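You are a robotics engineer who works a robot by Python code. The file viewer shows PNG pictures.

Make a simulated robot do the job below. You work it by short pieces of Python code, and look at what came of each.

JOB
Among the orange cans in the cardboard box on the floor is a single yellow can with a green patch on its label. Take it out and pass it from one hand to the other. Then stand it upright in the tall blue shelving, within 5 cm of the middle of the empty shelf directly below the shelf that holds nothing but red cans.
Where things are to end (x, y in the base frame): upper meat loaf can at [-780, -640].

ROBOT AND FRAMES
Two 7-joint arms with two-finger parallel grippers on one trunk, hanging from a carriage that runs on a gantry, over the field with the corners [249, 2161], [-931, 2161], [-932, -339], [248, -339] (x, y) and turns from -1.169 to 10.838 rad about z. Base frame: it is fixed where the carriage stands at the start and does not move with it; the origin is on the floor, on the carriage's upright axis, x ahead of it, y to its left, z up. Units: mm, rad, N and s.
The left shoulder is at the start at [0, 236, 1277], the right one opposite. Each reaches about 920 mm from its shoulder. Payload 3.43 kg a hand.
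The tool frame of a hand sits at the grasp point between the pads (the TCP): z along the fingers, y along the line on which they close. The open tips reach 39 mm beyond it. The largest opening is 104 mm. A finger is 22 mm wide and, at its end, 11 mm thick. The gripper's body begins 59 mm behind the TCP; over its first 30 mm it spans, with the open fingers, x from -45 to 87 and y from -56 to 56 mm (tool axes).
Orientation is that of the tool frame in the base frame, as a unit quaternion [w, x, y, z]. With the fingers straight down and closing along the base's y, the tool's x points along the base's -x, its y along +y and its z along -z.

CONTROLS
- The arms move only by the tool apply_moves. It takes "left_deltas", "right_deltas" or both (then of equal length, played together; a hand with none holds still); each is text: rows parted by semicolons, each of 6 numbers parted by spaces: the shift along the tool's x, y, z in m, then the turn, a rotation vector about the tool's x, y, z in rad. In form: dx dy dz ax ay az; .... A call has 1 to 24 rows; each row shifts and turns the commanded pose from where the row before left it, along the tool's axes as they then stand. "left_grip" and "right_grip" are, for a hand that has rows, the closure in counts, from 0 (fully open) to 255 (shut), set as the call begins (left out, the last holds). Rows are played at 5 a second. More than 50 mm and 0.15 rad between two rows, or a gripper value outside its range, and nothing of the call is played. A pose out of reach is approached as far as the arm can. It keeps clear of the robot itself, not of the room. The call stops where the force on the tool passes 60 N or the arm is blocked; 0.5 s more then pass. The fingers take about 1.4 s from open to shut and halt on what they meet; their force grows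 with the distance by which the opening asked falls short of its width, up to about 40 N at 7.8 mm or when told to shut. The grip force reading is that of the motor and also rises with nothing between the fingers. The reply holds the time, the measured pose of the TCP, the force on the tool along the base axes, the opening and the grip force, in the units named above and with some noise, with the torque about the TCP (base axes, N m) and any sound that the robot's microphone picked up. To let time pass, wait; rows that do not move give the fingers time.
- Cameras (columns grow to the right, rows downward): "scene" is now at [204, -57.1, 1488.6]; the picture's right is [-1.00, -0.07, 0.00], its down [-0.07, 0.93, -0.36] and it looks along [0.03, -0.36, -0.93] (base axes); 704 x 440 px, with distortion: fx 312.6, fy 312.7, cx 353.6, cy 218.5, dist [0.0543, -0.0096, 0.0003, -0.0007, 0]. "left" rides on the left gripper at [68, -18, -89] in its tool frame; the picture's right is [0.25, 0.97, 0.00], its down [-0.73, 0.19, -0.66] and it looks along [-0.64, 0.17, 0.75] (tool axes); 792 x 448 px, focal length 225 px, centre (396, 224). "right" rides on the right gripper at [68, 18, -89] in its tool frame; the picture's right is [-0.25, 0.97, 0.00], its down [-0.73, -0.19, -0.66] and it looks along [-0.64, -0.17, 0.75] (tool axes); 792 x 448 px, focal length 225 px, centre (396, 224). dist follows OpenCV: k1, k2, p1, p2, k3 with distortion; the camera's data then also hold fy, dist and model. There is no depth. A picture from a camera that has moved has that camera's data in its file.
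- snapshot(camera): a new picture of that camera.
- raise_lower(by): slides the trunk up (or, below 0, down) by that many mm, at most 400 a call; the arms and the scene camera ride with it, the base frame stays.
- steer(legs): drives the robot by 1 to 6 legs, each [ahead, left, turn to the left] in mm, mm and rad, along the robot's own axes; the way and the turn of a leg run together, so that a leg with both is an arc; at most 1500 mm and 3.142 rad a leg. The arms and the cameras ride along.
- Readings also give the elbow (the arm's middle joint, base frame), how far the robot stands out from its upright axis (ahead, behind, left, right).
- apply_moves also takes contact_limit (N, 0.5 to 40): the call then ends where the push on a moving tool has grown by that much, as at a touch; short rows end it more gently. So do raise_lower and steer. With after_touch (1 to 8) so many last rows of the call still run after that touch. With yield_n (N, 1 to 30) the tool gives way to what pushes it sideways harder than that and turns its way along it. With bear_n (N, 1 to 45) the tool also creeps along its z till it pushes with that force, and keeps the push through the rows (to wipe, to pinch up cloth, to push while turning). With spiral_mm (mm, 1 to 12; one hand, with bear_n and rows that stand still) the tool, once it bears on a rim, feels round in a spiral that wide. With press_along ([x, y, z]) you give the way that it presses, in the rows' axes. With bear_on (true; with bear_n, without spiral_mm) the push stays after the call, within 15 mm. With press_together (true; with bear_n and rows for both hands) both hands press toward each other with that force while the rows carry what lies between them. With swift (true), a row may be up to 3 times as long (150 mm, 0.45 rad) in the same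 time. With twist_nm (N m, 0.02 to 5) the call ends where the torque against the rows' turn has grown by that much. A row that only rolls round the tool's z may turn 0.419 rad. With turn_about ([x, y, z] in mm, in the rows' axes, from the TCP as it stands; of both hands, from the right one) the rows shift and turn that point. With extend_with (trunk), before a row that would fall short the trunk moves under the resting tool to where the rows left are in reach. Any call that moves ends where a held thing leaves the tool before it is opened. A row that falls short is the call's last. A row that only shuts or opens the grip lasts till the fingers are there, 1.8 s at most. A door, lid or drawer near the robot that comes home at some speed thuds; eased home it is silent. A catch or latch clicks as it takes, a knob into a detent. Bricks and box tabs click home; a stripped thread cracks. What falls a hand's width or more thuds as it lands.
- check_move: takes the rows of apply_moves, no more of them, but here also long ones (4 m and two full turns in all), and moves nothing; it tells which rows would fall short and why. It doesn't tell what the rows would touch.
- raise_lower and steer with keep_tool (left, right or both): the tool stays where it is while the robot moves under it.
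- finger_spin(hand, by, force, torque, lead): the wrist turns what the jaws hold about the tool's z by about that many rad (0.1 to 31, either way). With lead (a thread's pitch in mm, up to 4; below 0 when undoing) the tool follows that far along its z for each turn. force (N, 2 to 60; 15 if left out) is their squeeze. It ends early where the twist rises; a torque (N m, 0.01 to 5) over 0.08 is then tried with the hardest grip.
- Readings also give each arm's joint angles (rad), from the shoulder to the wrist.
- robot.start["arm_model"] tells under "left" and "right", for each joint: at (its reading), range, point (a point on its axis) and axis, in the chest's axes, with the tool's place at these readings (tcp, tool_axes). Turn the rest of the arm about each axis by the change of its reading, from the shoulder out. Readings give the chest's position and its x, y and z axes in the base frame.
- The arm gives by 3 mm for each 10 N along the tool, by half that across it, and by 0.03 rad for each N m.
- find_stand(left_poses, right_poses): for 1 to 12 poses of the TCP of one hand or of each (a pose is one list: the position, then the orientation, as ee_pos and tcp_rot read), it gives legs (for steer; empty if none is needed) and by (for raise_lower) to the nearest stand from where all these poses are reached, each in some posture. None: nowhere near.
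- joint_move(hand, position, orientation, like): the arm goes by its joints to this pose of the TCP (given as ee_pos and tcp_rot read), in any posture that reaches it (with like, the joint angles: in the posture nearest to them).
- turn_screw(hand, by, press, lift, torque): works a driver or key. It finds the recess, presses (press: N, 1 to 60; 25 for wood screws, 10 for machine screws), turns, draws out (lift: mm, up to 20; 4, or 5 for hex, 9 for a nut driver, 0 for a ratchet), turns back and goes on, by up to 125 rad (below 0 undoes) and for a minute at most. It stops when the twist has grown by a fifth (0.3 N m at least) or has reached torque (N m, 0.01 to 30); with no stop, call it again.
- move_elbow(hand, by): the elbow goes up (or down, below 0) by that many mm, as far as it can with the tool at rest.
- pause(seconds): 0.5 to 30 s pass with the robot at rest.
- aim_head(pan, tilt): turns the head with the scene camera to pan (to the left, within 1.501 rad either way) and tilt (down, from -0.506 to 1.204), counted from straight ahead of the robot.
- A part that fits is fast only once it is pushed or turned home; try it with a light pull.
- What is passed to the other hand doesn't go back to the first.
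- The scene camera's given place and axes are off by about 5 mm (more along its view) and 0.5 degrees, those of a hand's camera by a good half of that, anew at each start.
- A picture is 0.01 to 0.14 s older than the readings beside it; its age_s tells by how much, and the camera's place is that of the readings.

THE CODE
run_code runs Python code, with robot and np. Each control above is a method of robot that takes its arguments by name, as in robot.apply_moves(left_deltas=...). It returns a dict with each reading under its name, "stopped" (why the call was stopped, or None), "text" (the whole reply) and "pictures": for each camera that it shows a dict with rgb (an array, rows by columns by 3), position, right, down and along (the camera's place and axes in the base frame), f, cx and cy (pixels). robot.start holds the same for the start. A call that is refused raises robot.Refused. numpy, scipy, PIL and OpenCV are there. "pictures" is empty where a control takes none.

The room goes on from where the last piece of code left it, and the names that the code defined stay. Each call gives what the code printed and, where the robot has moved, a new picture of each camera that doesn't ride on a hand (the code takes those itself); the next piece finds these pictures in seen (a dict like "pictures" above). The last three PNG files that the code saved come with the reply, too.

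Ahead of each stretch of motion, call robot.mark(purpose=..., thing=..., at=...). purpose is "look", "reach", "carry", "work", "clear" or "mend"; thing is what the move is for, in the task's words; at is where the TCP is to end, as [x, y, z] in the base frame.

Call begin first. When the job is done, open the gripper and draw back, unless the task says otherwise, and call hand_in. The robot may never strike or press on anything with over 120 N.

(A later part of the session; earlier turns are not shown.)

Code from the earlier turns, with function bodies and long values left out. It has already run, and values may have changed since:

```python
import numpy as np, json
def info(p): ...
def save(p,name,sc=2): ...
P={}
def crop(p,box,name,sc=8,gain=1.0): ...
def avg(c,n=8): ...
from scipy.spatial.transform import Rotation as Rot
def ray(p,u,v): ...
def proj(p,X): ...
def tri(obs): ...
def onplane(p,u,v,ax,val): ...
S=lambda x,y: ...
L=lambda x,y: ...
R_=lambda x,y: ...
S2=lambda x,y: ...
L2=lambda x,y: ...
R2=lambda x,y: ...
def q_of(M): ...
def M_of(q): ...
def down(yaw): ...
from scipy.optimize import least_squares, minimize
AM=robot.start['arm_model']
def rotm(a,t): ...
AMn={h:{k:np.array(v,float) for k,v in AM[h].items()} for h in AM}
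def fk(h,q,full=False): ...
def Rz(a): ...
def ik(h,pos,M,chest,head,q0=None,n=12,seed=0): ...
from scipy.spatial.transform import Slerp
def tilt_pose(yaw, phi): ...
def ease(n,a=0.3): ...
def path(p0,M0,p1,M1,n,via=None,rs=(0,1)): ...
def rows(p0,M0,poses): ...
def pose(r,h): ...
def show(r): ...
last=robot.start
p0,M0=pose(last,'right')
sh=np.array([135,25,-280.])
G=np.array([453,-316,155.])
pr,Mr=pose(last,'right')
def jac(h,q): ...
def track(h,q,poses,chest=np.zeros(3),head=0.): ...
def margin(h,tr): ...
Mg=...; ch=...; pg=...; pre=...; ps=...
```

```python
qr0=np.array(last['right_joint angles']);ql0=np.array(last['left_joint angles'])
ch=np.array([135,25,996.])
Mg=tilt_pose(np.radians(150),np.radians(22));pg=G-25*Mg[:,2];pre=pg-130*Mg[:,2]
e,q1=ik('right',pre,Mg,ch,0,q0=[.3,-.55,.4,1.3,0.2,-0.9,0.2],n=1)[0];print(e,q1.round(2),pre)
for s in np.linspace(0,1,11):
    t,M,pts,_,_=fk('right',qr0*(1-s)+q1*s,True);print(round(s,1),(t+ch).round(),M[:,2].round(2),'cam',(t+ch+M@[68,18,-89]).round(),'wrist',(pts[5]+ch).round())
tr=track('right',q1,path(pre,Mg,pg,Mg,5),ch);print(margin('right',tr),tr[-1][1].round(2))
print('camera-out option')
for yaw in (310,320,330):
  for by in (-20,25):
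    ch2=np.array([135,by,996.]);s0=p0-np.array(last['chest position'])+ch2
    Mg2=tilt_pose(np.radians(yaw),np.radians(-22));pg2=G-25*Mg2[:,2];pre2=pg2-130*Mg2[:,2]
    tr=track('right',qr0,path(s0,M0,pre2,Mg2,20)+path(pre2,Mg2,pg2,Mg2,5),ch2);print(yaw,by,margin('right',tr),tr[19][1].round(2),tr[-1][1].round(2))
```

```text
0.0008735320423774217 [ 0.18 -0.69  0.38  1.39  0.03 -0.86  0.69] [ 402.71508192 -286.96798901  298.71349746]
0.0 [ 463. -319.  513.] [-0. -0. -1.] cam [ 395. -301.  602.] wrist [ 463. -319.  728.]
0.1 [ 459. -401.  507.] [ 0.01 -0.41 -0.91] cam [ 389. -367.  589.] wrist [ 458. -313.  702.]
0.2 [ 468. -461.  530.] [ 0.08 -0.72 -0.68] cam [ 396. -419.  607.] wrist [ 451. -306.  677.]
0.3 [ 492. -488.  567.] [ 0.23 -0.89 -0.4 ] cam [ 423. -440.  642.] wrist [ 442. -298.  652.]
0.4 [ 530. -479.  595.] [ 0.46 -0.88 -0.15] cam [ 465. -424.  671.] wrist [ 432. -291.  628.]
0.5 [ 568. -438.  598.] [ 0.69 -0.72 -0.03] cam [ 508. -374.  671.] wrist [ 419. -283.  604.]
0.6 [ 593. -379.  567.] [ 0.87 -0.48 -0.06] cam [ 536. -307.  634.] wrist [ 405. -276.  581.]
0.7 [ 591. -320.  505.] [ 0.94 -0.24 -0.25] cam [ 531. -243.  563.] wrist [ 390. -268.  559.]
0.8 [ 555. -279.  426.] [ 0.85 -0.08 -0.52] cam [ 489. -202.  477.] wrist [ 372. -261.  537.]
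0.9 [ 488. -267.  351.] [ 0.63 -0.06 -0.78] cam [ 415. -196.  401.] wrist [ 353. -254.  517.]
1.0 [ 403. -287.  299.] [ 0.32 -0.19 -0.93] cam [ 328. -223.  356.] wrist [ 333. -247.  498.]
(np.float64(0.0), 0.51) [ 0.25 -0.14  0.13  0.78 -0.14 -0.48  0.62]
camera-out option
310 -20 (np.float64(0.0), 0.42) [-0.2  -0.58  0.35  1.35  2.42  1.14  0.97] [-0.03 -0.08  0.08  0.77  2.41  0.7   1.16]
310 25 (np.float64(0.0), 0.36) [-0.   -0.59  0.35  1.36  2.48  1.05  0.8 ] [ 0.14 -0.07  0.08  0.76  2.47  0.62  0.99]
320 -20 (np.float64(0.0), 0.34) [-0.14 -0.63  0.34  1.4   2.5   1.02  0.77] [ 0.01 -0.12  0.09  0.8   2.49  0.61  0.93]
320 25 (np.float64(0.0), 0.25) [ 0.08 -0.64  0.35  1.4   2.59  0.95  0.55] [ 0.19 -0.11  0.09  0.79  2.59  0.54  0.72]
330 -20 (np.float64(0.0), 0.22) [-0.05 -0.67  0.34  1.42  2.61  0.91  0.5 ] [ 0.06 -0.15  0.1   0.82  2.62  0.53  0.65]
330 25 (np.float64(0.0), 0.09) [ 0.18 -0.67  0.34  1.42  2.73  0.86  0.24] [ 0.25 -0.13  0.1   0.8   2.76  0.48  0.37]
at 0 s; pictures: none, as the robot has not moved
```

```python
print('rack feet',onplane(*L2(1047,200),2,0),onplane(*L2(1027,243),2,0),onplane(*R2(1250,268),2,0),onplane(*R2(1328,8),2,0))
print('rack corner',tri([L2(1085,285),R2(1500,15)]),tri([L2(1095,485),R2(1365,325)]))
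def side_pose(az,th): # fingers point to azimuth az, pitched down th, camera up
    e=np.array([np.cos(az),np.sin(az),0]);up=np.array([0,0,1.])
    z=np.cos(th)*e-np.sin(th)*up;x=np.sin(th)*e+np.cos(th)*up
    return np.stack([x,np.cross(z,x),z],1)
rad=np.radians
ch=np.array([135,0,991.]);s0=p0-np.array(last['chest position'])+ch
Mg=side_pose(rad(-42),rad(68));pg=G-25*Mg[:,2];pre=pg-130*Mg[:,2]
ps=path(s0,M0,pre,Mg,22)+path(pre,Mg,pg,Mg,5)
tr=track('right',qr0,ps,ch);print(margin('right',tr));qg=tr[-1][1]
pl0,Ml0=pose(last,'left');pl0=pl0-np.array(last['chest position'])
for C in([380,0,-450],[380,-60,-450],[420,-30,-400]):
  C=np.array(C,float)
  for yr,al in((50,-80),(65,-70),(80,-60)):
    Mh=side_pose(rad(yr),rad(68));ph=C+[0,0,70]-25*Mh[:,2];up=pg-ch+[-30,25,200]
    tr=track('right',qg,path(pg-ch,Mg,up,Mg,6)+path(up,Mg,ph,Mh,20))
    Ml=side_pose(rad(al),rad(22));pl=C+[0,0,30]-15*Ml[:,2];plp=pl-110*Ml[:,2]
    tl=track('left',ql0,path(pl0,Ml0,plp,Ml,22)+path(plp,Ml,pl,Ml,5))
    print(C,yr,al,'R',margin('right',tr),tr[-1][1].round(2),'L',margin('left',tl),tl[-1][1].round(2))
```

```text
rack feet [327.1 416.8   0. ] [401.7 425.1   0. ] [785.1 454.7  -0. ] [403.  418.4   0. ]
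rack corner (array([417.2, 453.5, 183.1]), [11.7, 11.7]) (array([ -556.3, -1452.4,  1936.9]), [94.6, 94.6])
(np.float64(0.0), 0.32)
[ 380.    0. -450.] 50 -80 R (np.float64(0.0), 0.22) [-0.48 -0.61  0.98  1.6   2.64  1.97 -1.01] L (np.float64(0.0), 0.44) [-0.08 -0.61  0.76  1.39  1.65 -1.58  2.11]
[ 380.    0. -450.] 65 -70 R (np.float64(0.0), 0.14) [-0.42 -0.57  0.99  1.54  2.7   2.05 -1.34] L (np.float64(0.0), 0.29) [-0.12 -0.7   0.7   1.54  1.53 -1.33  2.1 ]
[ 380.    0. -450.] 80 -60 R (np.float64(0.0), 0.08) [-0.38 -0.52  1.01  1.46  2.72  2.16 -1.67] L (np.float64(0.0), 0.18) [-0.19 -0.75  0.61  1.68  1.39 -1.06  2.13]
[ 380.  -60. -450.] 50 -80 R (np.float64(0.0), 0.17) [-0.32 -0.7   0.99  1.68  2.68  2.   -1.17] L (np.float64(0.0), 0.44) [-0.25 -0.56  0.72  1.39  1.55 -1.39  2.12]
[ 380.  -60. -450.] 65 -70 R (np.float64(0.0), 0.1) [-0.27 -0.66  1.01  1.61  2.72  2.1  -1.51] L (np.float64(0.0), 0.3) [-0.3  -0.63  0.66  1.53  1.42 -1.13  2.14]
[ 380.  -60. -450.] 80 -60 R (np.float64(0.0), 0.04) [-0.24 -0.59  1.03  1.52  2.7   2.23 -1.85] L (np.float64(0.0), 0.19) [-0.39 -0.69  0.6   1.64  1.23 -0.86  2.22]
[ 420.  -30. -400.] 50 -80 R (np.float64(0.0), 0.25) [-0.36 -0.52  1.09  1.5   2.58  2.15 -1.19] L (np.float64(0.0), 0.53) [-0.15 -0.51  0.83  1.34  1.6  -1.56  2.25]
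[ 420.  -30. -400.] 65 -70 R (np.float64(0.0), 0.17) [-0.32 -0.48  1.11  1.42  2.63  2.23 -1.52] L (np.float64(0.0), 0.38) [-0.19 -0.6   0.78  1.5   1.46 -1.33  2.27]
[ 420.  -30. -400.] 80 -60 R (np.float64(0.0), 0.11) [-0.28 -0.42  1.14  1.32  2.63  2.34 -1.85] L (np.float64(0.0), 0.25) [-0.25 -0.66  0.71  1.63  1.27 -1.07  2.33]
at 0 s; pictures: none, as the robot has not moved
```

```python
robot.mark(purpose='reach',thing='yellow can with a green patch',at=pg.round().tolist())
r=robot.steer(legs=[[135,0,0]]);print(r['stopped'],r['robot x, y, heading'])
if not r['stopped']:
    r=robot.raise_lower(by=-285)
last=r;show(r)
for c in ['scene','left','right']: P[c+'1']=avg(c,4)
save(P['left1'],'a.png');save(P['right1'],'b.png')
```

```text
None [133.5, -0.5, 0.003]
stopped None
clock 5.6
left_ee_pos [458.1, -65.2, 539.3]
left_tcp_rot [-0.001, 0.0, 1.0, 0.0]
left_wrist_force [-0.4, -0.7, 0.4]
left_moment [-0.02, -0.02, 0.0]
left_finger_gap 104.1
left_finger_force 0.1
left_joint angles [-0.75, -0.225, 0.661, 1.361, 0.813, -2.257, 1.562]
left_elbow [184.3, 193.3, 705.4]
right_ee_pos [463.9, -344.0, 511.3]
right_tcp_rot [0.0, 0.0, 1.0, 0.0]
right_wrist_force [0.1, 0.1, 0.0]
right_moment [0.01, -0.01, 0.03]
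right_finger_gap 103.8
right_finger_force 0.1
right_joint angles [0.319, -0.538, 0.627, 1.656, 2.382, 2.171, 2.063]
right_elbow [103.1, -223.5, 696.5]
trunk travel left (down, up) [-5.0, 635.0]
robot x, y, heading [134.0, -0.5, 0.003]
stands out [391.0, 163.0, 346.0, 411.0]
chest position [134.5, 0.4, 994.1]
chest axes [[1.0, 0.0001, 0.0001], [-0.0001, 1.0, -0.0001], [-0.0001, 0.0001, 1.0]]
head pan, tilt [-1.499, 1.201]
at 6 s; pictures: scene, a.png, b.png
```

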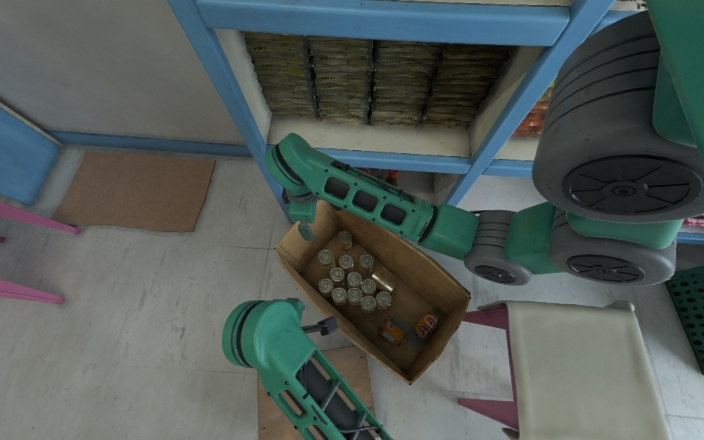

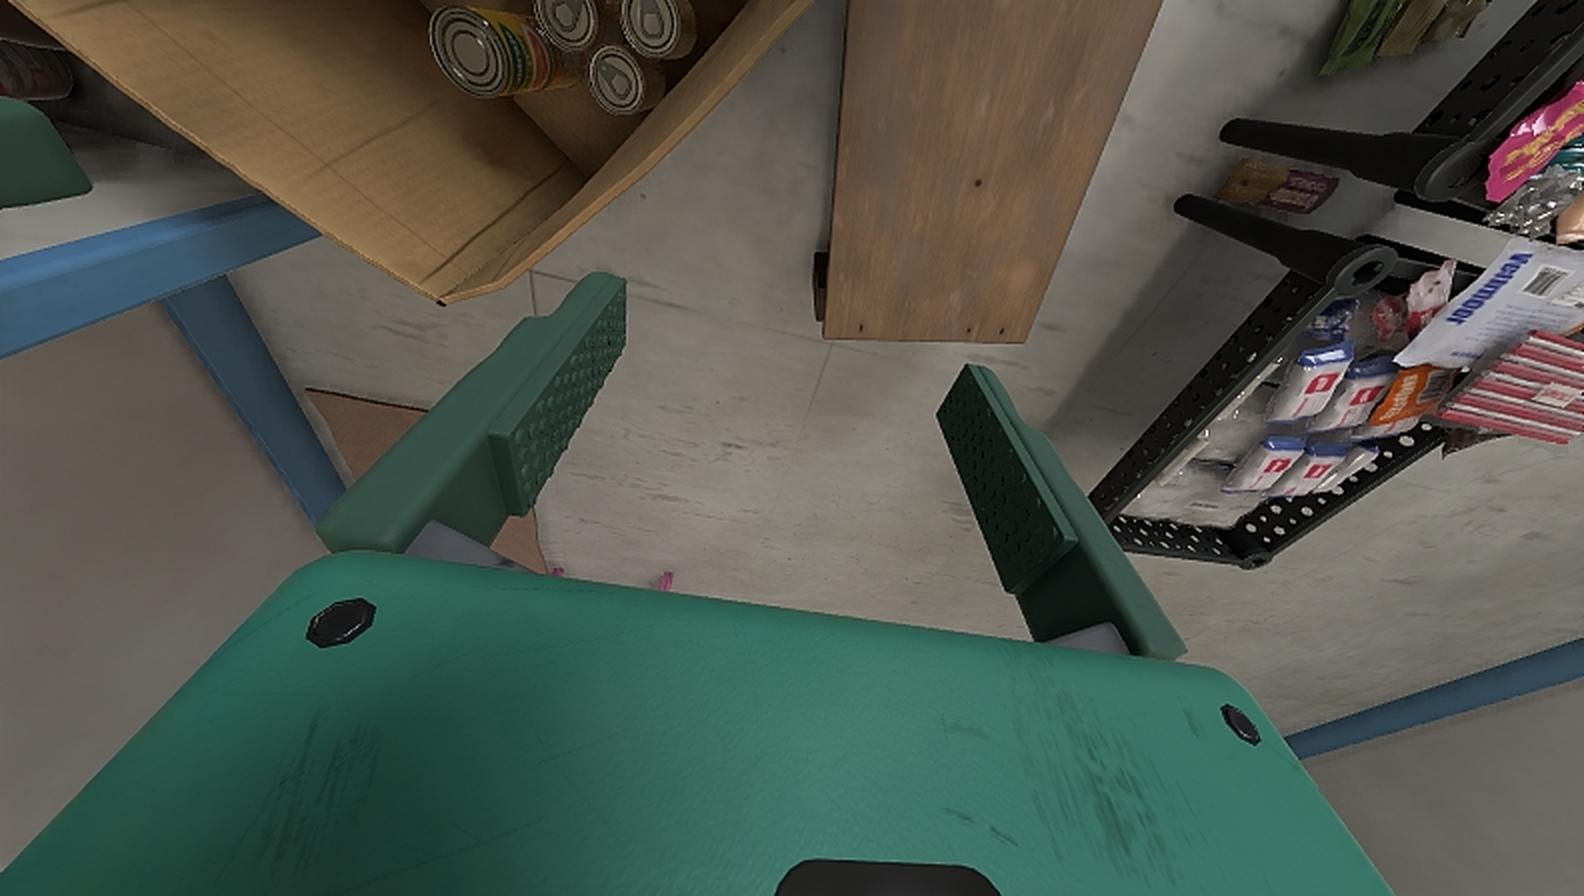

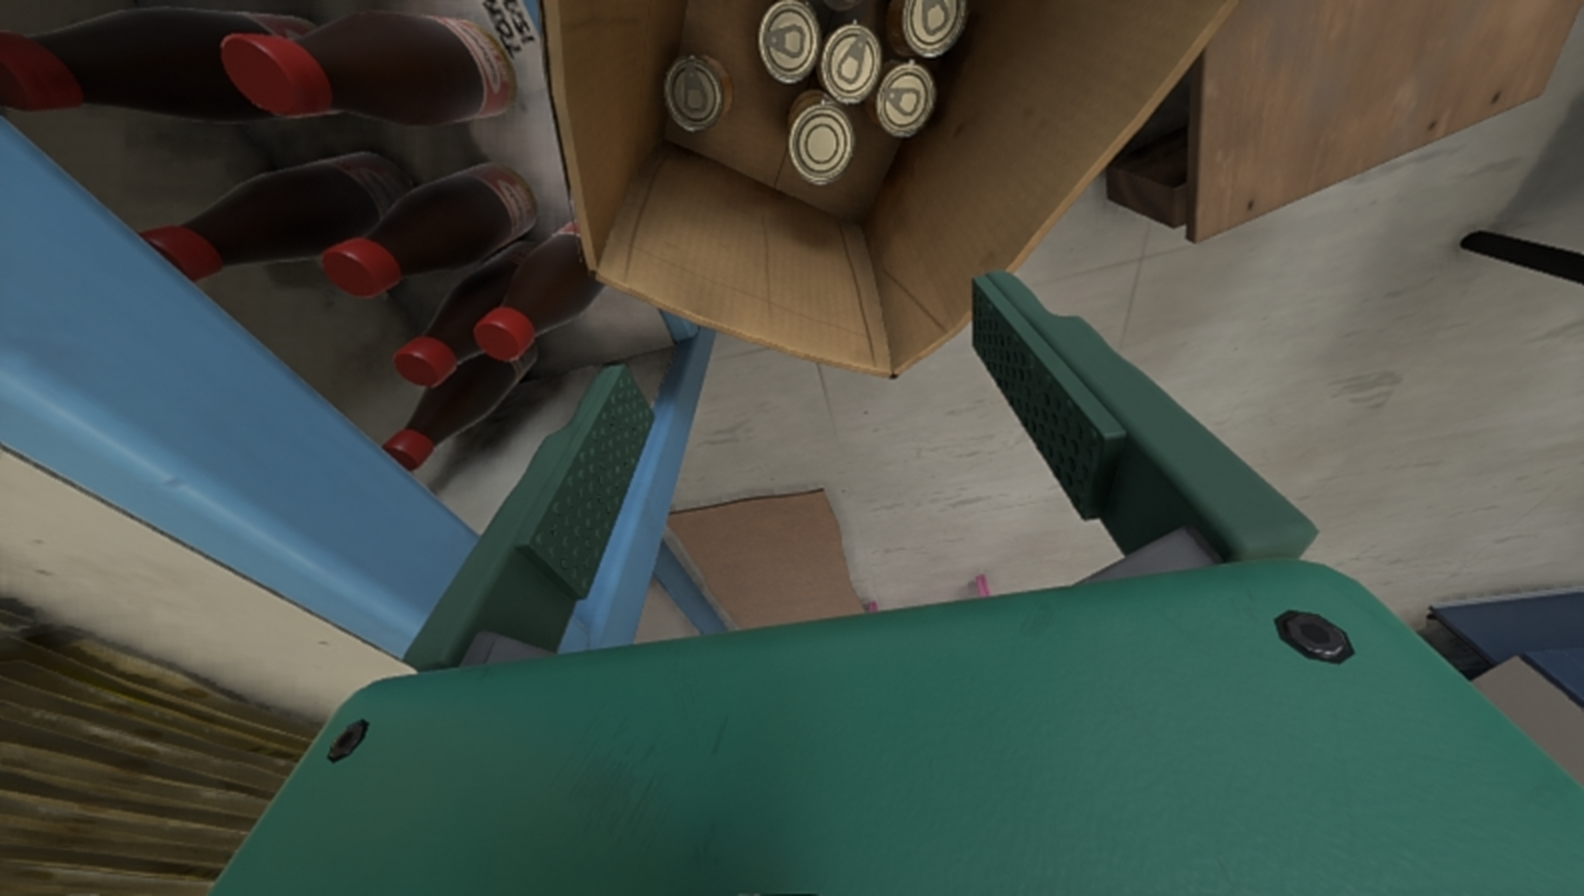

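```python
crop(P['left1'],(205,0,335,65),'a.png',10,1.7)
crop(P['right1'],(370,0,490,105),'b.png',10,1.4)
crop(P['scene1'],(300,225,390,315),'c.png',10,1.5)
```

```text
at 6 s; pictures: a.png, b.png, c.png
```

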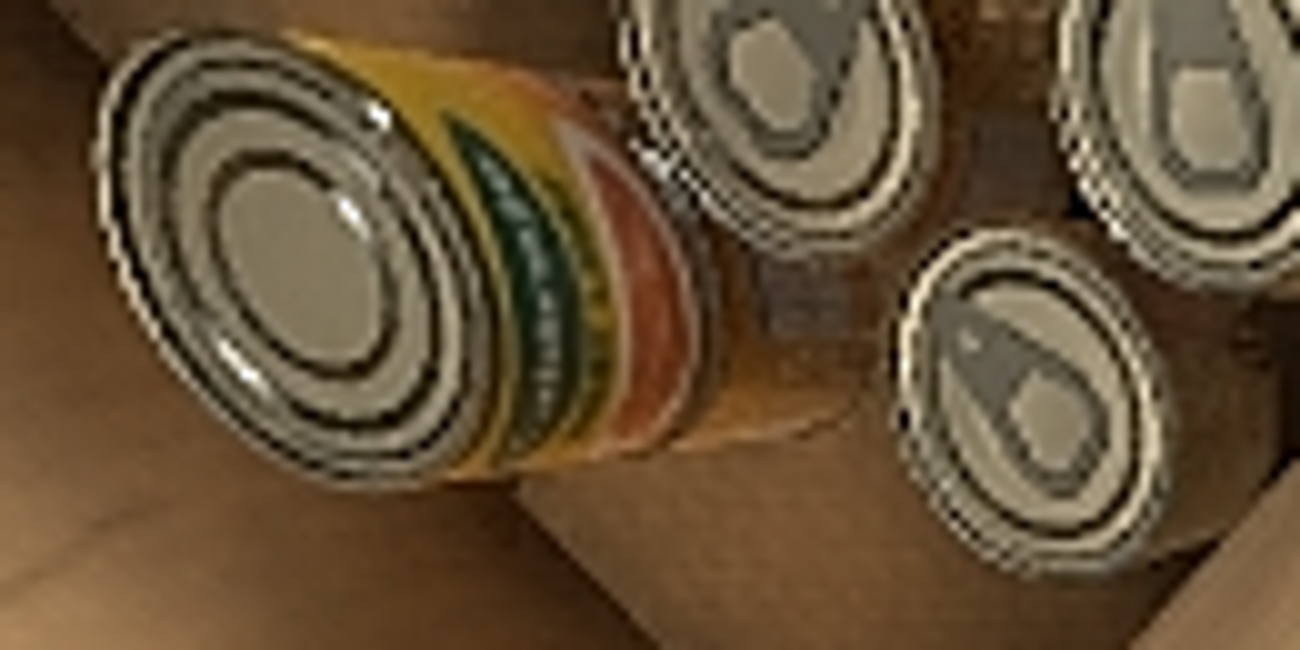

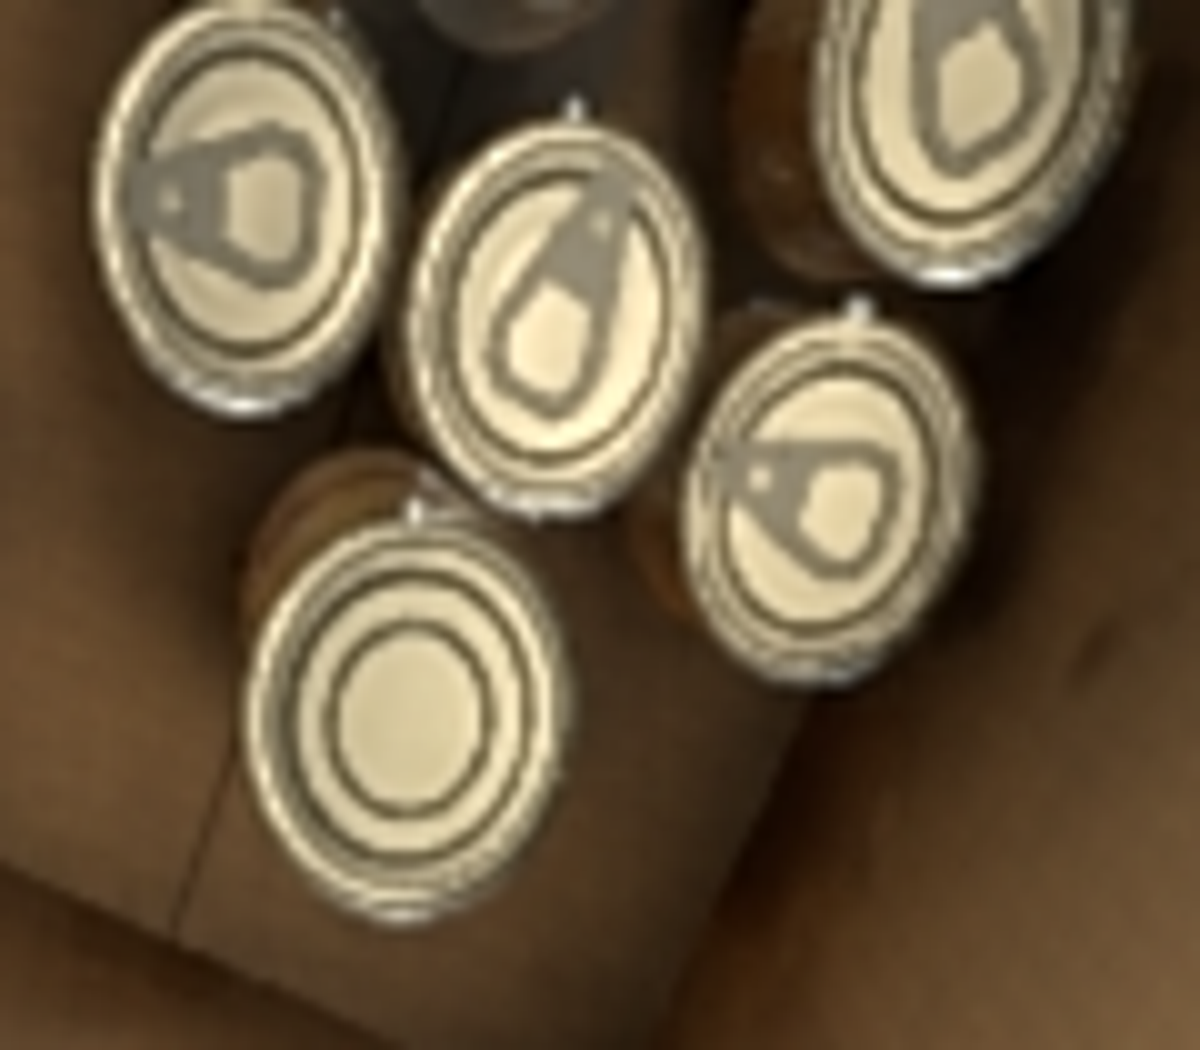

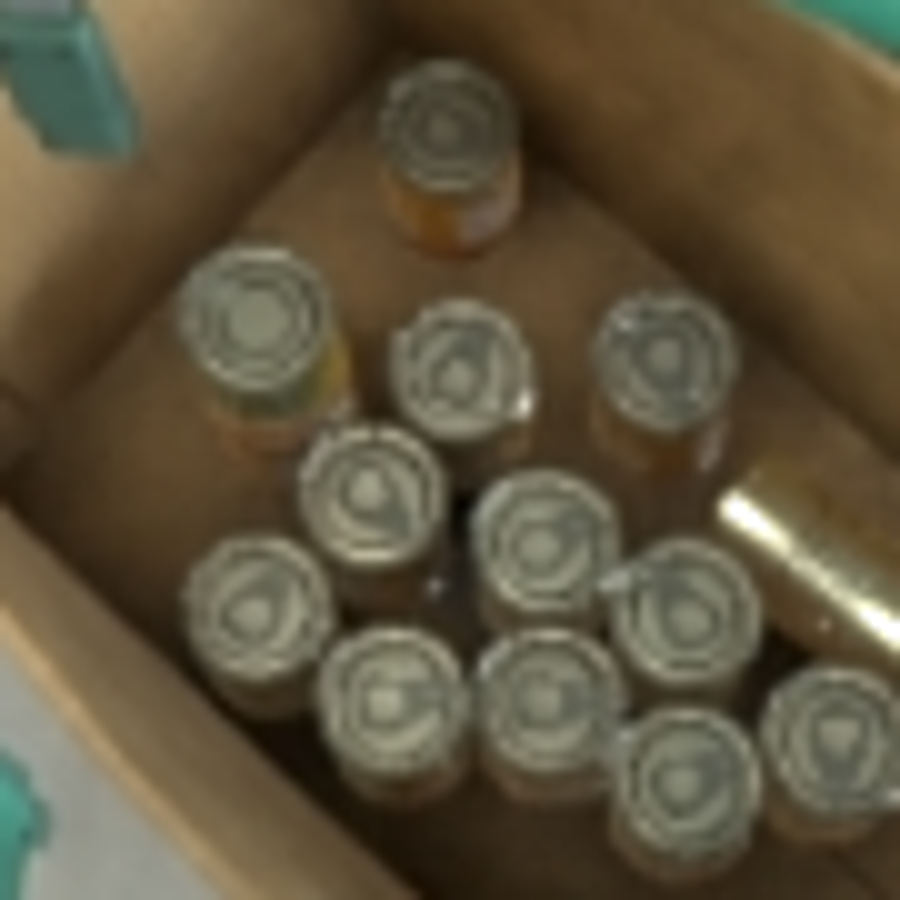

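```python
La=lambda x,y:(P['left1'],205+x/10,y/10)
Ra=lambda x,y:(P['right1'],370+x/10,y/10)
Sa=lambda x,y:(P['scene1'],300+x/10,225+y/10)
print(tri([La(300,268),Ra(410,722)]),tri([La(300,268),Ra(410,722),Sa(257,317),L(469,704),R_(528,787)]))
print('n3',tri([La(1030,405),Ra(832,505)]))
def circ(pts):
    a=np.array(pts)[:,:2];c=np.linalg.lstsq(np.c_[2*a,np.ones(len(a))],(a**2).sum(1),rcond=None)[0]
    return c[:2].round(1),round(float(np.sqrt(c[2]+c[0]**2+c[1]**2)),1)
for z in(165,170,175):
    print(z,circ([onplane(*La(*uv),2,z) for uv in[(92,160),(205,28),(400,120),(503,340),(385,492),(190,365)]]),circ([onplane(*Ra(*uv),2,z) for uv in[(245,720),(415,515),(574,710),(405,924)]]))
for z in(75,80,85,90):print(z,[onplane(*La(*uv),2,z).tolist() for uv in[(718,320),(690,420)]])
print('A',tri([(P['left1'],220,151.5),(P['right1'],447,188)]))
G=np.array([453,-316,154.]);pg=G-25*Mg[:,2];pre=pg-115*Mg[:,2]
p0,M0=pose(last,'right')
ps=path(p0,M0,pre,Mg,23,via=[pre-120*Mg[:,2]+[20,-10,0]])
def ease(n,a=0.22):
    t=(np.arange(n)+.5)/n;v=np.minimum(1,np.minimum(t,1-t)/a);return np.cumsum(v)/v.sum()
ps=path(p0,M0,pre,Mg,22,via=[pre-120*Mg[:,2]+[20,-10,0]])
for p,M in ps[::3]:print(p.round(),(p+M@[105,18,-92]).round())
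rw=rows(p0,M0,ps);print(robot.check_move(right_deltas=rw)['text'])
```

```text
(array([ 449.8, -318.7,  175.9]), [2.0, 2.0]) (array([ 450.8, -317. ,  175.1]), [3.5, 1.9, 4.8, 2.5, 4.2])
n3 (array([ 448.2, -236.6,   89.9]), [2.4, 2.4])
165 (array([ 448.9, -323.3]), 27.6) (array([ 454.3, -318.8]), 27.0)
170 (array([ 448.2, -320.7]), 27.2) (array([ 453.6, -318.9]), 26.7)
175 (array([ 447.6, -318.1]), 27.0) (array([ 452.9, -319. ]), 26.4)
75 [[449.3, -297.2, 75.0], [466.0, -303.6, 75.0]]
80 [[448.8, -295.2, 80.0], [465.3, -301.6, 80.0]]
85 [[448.2, -293.3, 85.0], [464.6, -299.6, 85.0]]
90 [[447.7, -291.3, 90.0], [463.9, -297.6, 90.0]]
A (array([ 587.8, -299.7,  308.1]), [2.0, 2.0])
[ 463. -343.  510.] [ 358. -326.  602.]
[ 452. -329.  489.] [ 347. -331.  582.]
[ 436. -307.  450.] [ 341. -342.  548.]
[ 423. -291.  410.] [ 352. -353.  514.]
[ 415. -281.  370.] [ 376. -357.  482.]
[ 412. -277.  330.] [ 409. -352.  449.]
[ 413. -279.  296.] [ 439. -341.  419.]
[ 414. -281.  284.] [ 449. -336.  408.]
every row is in reach
at 6 s; pictures: scene
```

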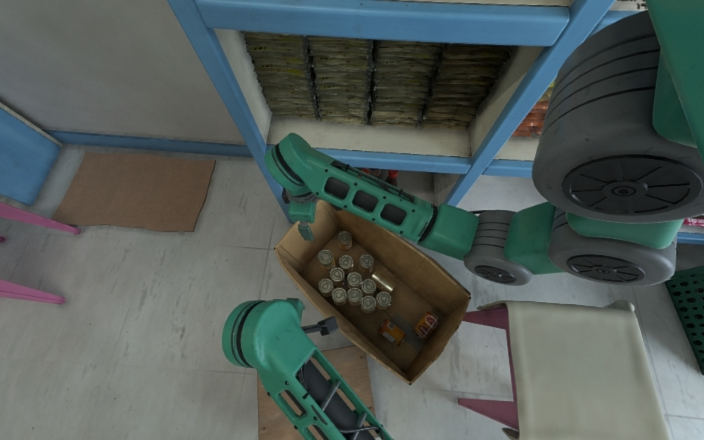

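```python
G=np.array([452,-318.5,159.]);pg=G-25*Mg[:,2];pre=pg-85*Mg[:,2]
ps=path(p0,M0,pre,Mg,22,via=[pre-150*Mg[:,2]+[25,-15,0]])
robot.mark(purpose='reach',thing='yellow can with a green patch',at=pg.round().tolist())
r=robot.apply_moves(right_deltas=rows(p0,M0,ps),right_grip=62);last=r;show(r)
for c in ['scene','left','right']: P[c+'2']=avg(c,4)
save(P['left2'],'a.png');save(P['right2'],'b.png')
print(pre,proj(P['right2'],[452,-318.5,175])*2)
```

```text
stopped None
clock 10.5
left_ee_pos [458.7, -66.0, 538.8]
left_tcp_rot [-0.001, 0.0, 1.0, 0.0]
left_wrist_force [0.1, 0.1, -0.5]
left_moment [-0.02, 0.0, 0.03]
left_finger_gap 104.1
left_finger_force 0.0
left_joint angles [-0.75, -0.225, 0.661, 1.361, 0.812, -2.255, 1.562]
left_elbow [184.3, 193.3, 705.4]
right_ee_pos [422.2, -291.8, 258.1]
right_tcp_rot [0.07, 0.916, -0.353, 0.179]
right_wrist_force [-0.8, 1.0, -0.4]
right_moment [0.03, 0.0, 0.01]
right_finger_gap 78.9
right_finger_force 0.0
right_joint angles [0.007, -0.49, 0.262, 1.253, 2.536, 0.894, 0.726]
right_elbow [59.0, -236.0, 683.4]
right joints allow a turn about the tool's z of [2.269, -3.84]
trunk travel left (down, up) [-5.0, 635.0]
robot x, y, heading [133.9, -0.5, 0.003]
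stands out [379.0, 147.0, 346.0, 347.0]
chest position [134.6, 0.5, 994.0]
chest axes [[1.0, 0.0001, 0.0001], [-0.0001, 1.0, 0.0], [-0.0001, 0.0, 1.0]]
head pan, tilt [-1.499, 1.201]
[ 421.37743534 -290.92731893  260.990224  ] [[788.31685796 275.90524899]]
at 11 s; pictures: scene, a.png, b.png
```

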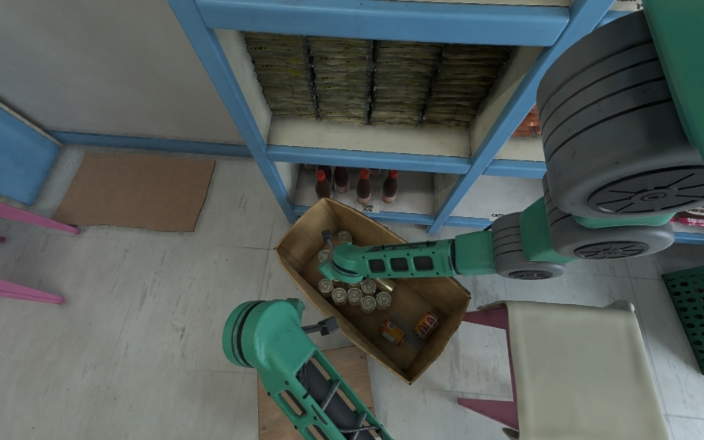

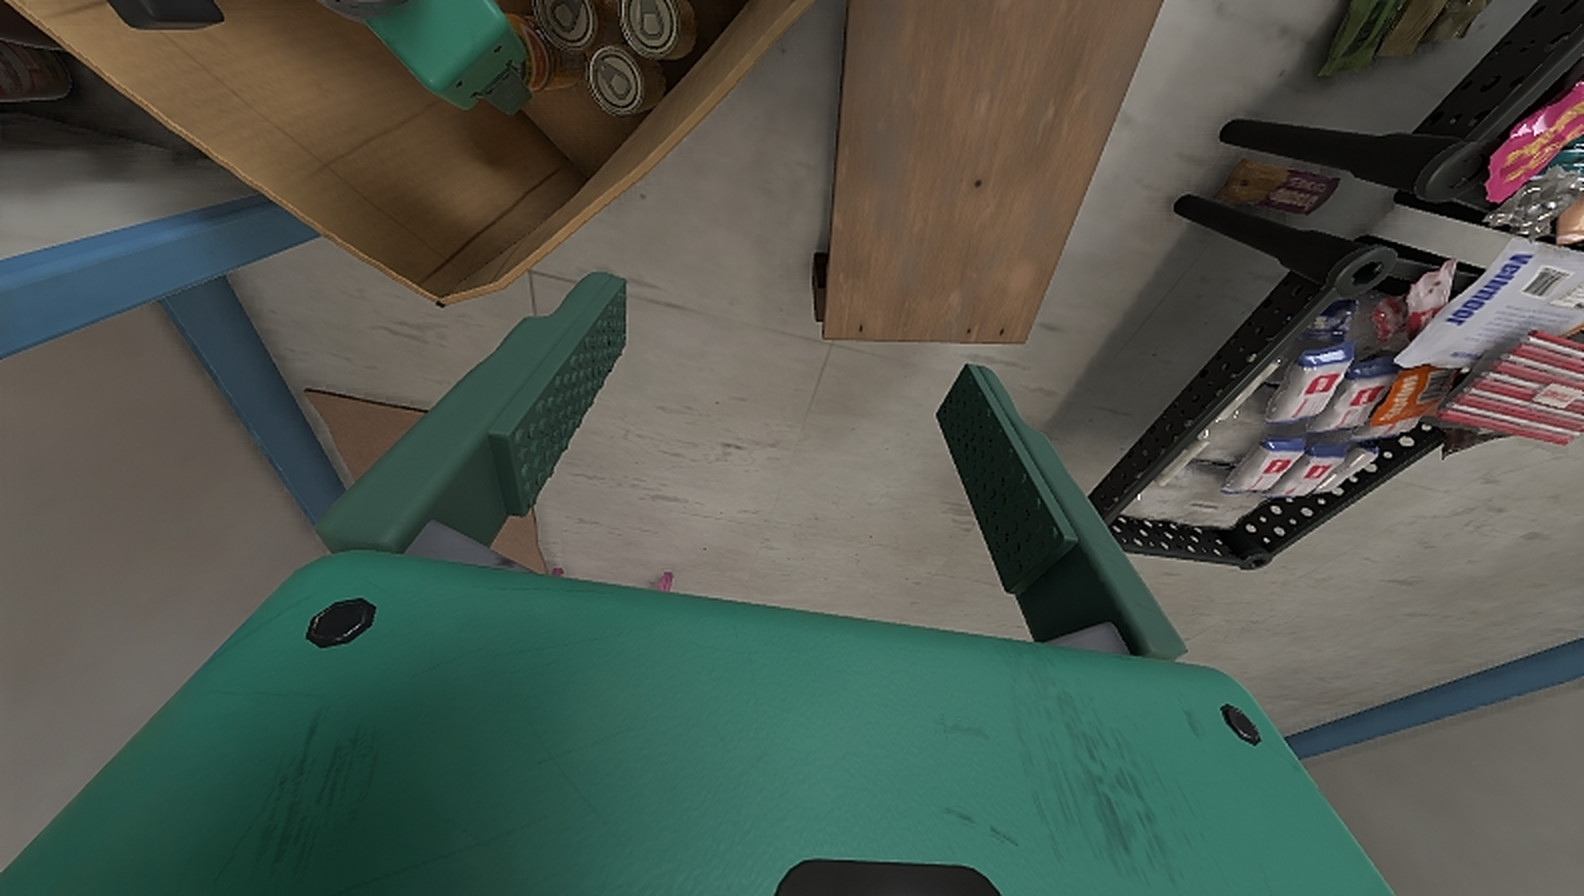

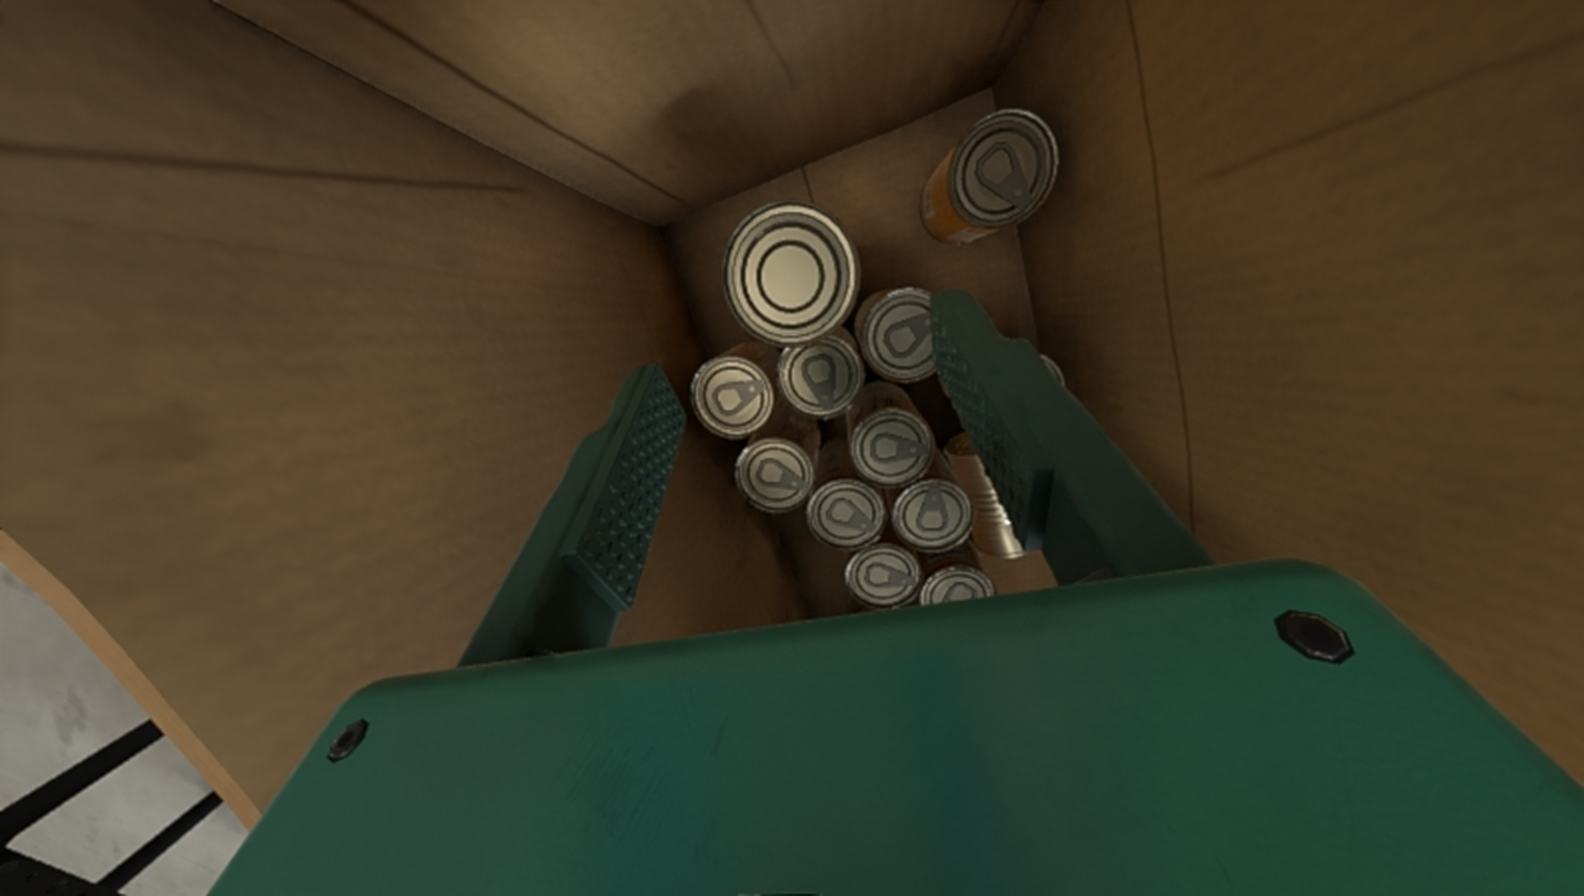

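```python
Rb=lambda x,y:(P['right2'],x/2,y/2)
for z in(172,175,178):print(z,circ([onplane(*Rb(*uv),2,z) for uv in[(723.5,274),(791,201),(860,274),(792,347)]]))
pr,Mr=pose(last,'right')
def tool_ray(ob,p,M):
    o,d=ray(*ob);return M.T@(o-p),M.T@d
for y,uvs in((39.5,[(931,296),(936,362),(1037,473),(1026,549)]),(-39.5,[(661,368),(687,415),(575,555),(628,608)])):
  for uv in uvs:
    o,d=tool_ray(Rb(*uv),pr,Mr);print(o.round(1),(o+d*(y-o[1])/d[1]).round(1))
pr0,Mr0=pose(robot.start,'right')
for uv in[(627,368),(654,415),(528,546),(583,597)]:
    o,d=tool_ray(R2(*uv),pr0,Mr0);print((o+d*(-52-o[1])/d[1]).round(1))
crop(P['right2'],(260,80,580,320),'a.png',4,1.7)
```

```text
172 (array([ 451. , -318.4]), 27.9)
175 (array([ 450.8, -318.5]), 27.4)
178 (array([ 450.5, -318.6]), 27.0)
[ 69.7  18.2 -89.4] [18.9 39.5 16.9]
[ 69.7  18.2 -89.4] [ 1.  39.5 15.4]
[ 69.7  18.2 -89.4] [ 20.1  39.5 -45.6]
[ 69.7  18.2 -89.4] [  2.2  39.5 -45.4]
[ 69.7  18.2 -89.4] [  9.7 -39.5  31.4]
[ 69.7  18.2 -89.4] [ -9.9 -39.5  32.5]
[ 69.7  18.2 -89.4] [ 11.3 -39.5 -38.8]
[ 69.7  18.2 -89.4] [ -9.2 -39.5 -38.5]
[  9.2 -52.   36.4]
[-10.  -52.   36.3]
[ 10.5 -52.  -33.6]
[ -9.5 -52.  -33.5]
at 11 s; pictures: a.png
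```

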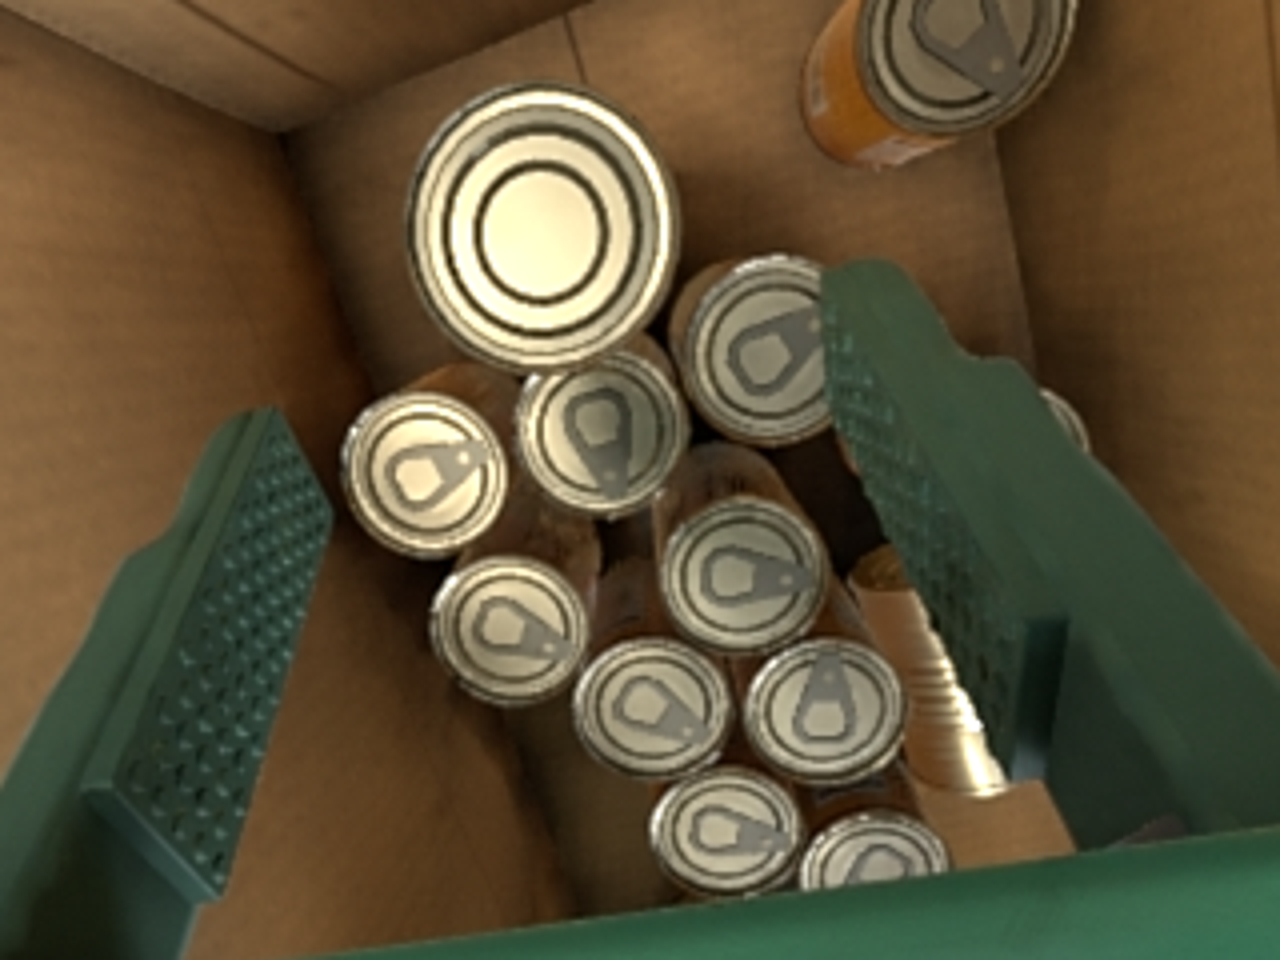

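```python
G=np.array([451.5,-317.8,159.5]);pg=G-25*Mg[:,2]
p0,M0=pose(last,'right')
robot.mark(purpose='reach',thing='yellow can with a green patch',at=pg.round().tolist())
r=robot.apply_moves(right_deltas=rows(p0,M0,path(p0,M0,pg,Mg,7)));last=r
print(pg,r['stopped'],r['right_ee_pos'],r['right_wrist_force'],r['right_joint angles'])
P['right3']=avg('right',2);save(P['right3'],'a.png')
if not r['stopped'] and np.linalg.norm(np.array(r['right_ee_pos'])-pg)<4 and np.linalg.norm(r['right_wrist_force'])<3:
    r=robot.apply_moves(right_deltas='0 0 0 0 0 0',right_grip=255);last=r;show(r)
    P['right4']=avg('right',2);save(P['right4'],'b.png')
```

```text
[ 444.54032621 -311.53348158  182.67959636] None [441.9, -311.1, 184.2] [0.5, 0.2, 0.0] [0.096, -0.162, 0.103, 0.869, 2.548, 0.623, 0.817]
stopped None
clock 14.0
left_ee_pos [458.5, -66.0, 538.8]
left_tcp_rot [-0.001, 0.0, 1.0, 0.0]
left_wrist_force [0.5, -0.3, -0.7]
left_mean force [-0.02, -0.09, -0.08]
left_moment [-0.01, 0.02, 0.03]
left_finger_gap 104.1
left_finger_force 0.0
left_joint angles [-0.75, -0.225, 0.661, 1.361, 0.812, -2.255, 1.562]
left_elbow [184.3, 193.3, 705.4]
right_ee_pos [442.0, -311.1, 183.9]
right_tcp_rot [0.066, 0.918, -0.35, 0.178]
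right_wrist_force [0.0, -0.3, -0.4]
right_mean force [-0.13, 0.11, -0.01]
right_moment [0.0, -0.01, -0.06]
right_finger_gap 52.8
right_finger_force 38.8
right_joint angles [0.094, -0.159, 0.101, 0.867, 2.545, 0.625, 0.819]
right_elbow [135.9, -235.6, 670.7]
right joints allow a turn about the tool's z of [2.094, -4.189]
trunk travel left (down, up) [-5.0, 635.0]
robot x, y, heading [133.9, -0.5, 0.003]
stands out [379.0, 113.0, 346.0, 368.0]
chest position [134.4, 0.5, 994.0]
chest axes [[1.0, 0.0001, 0.0], [-0.0001, 1.0, 0.0], [0.0, 0.0, 1.0]]
head pan, tilt [-1.499, 1.201]
at 14 s; pictures: scene, a.png, b.png
```

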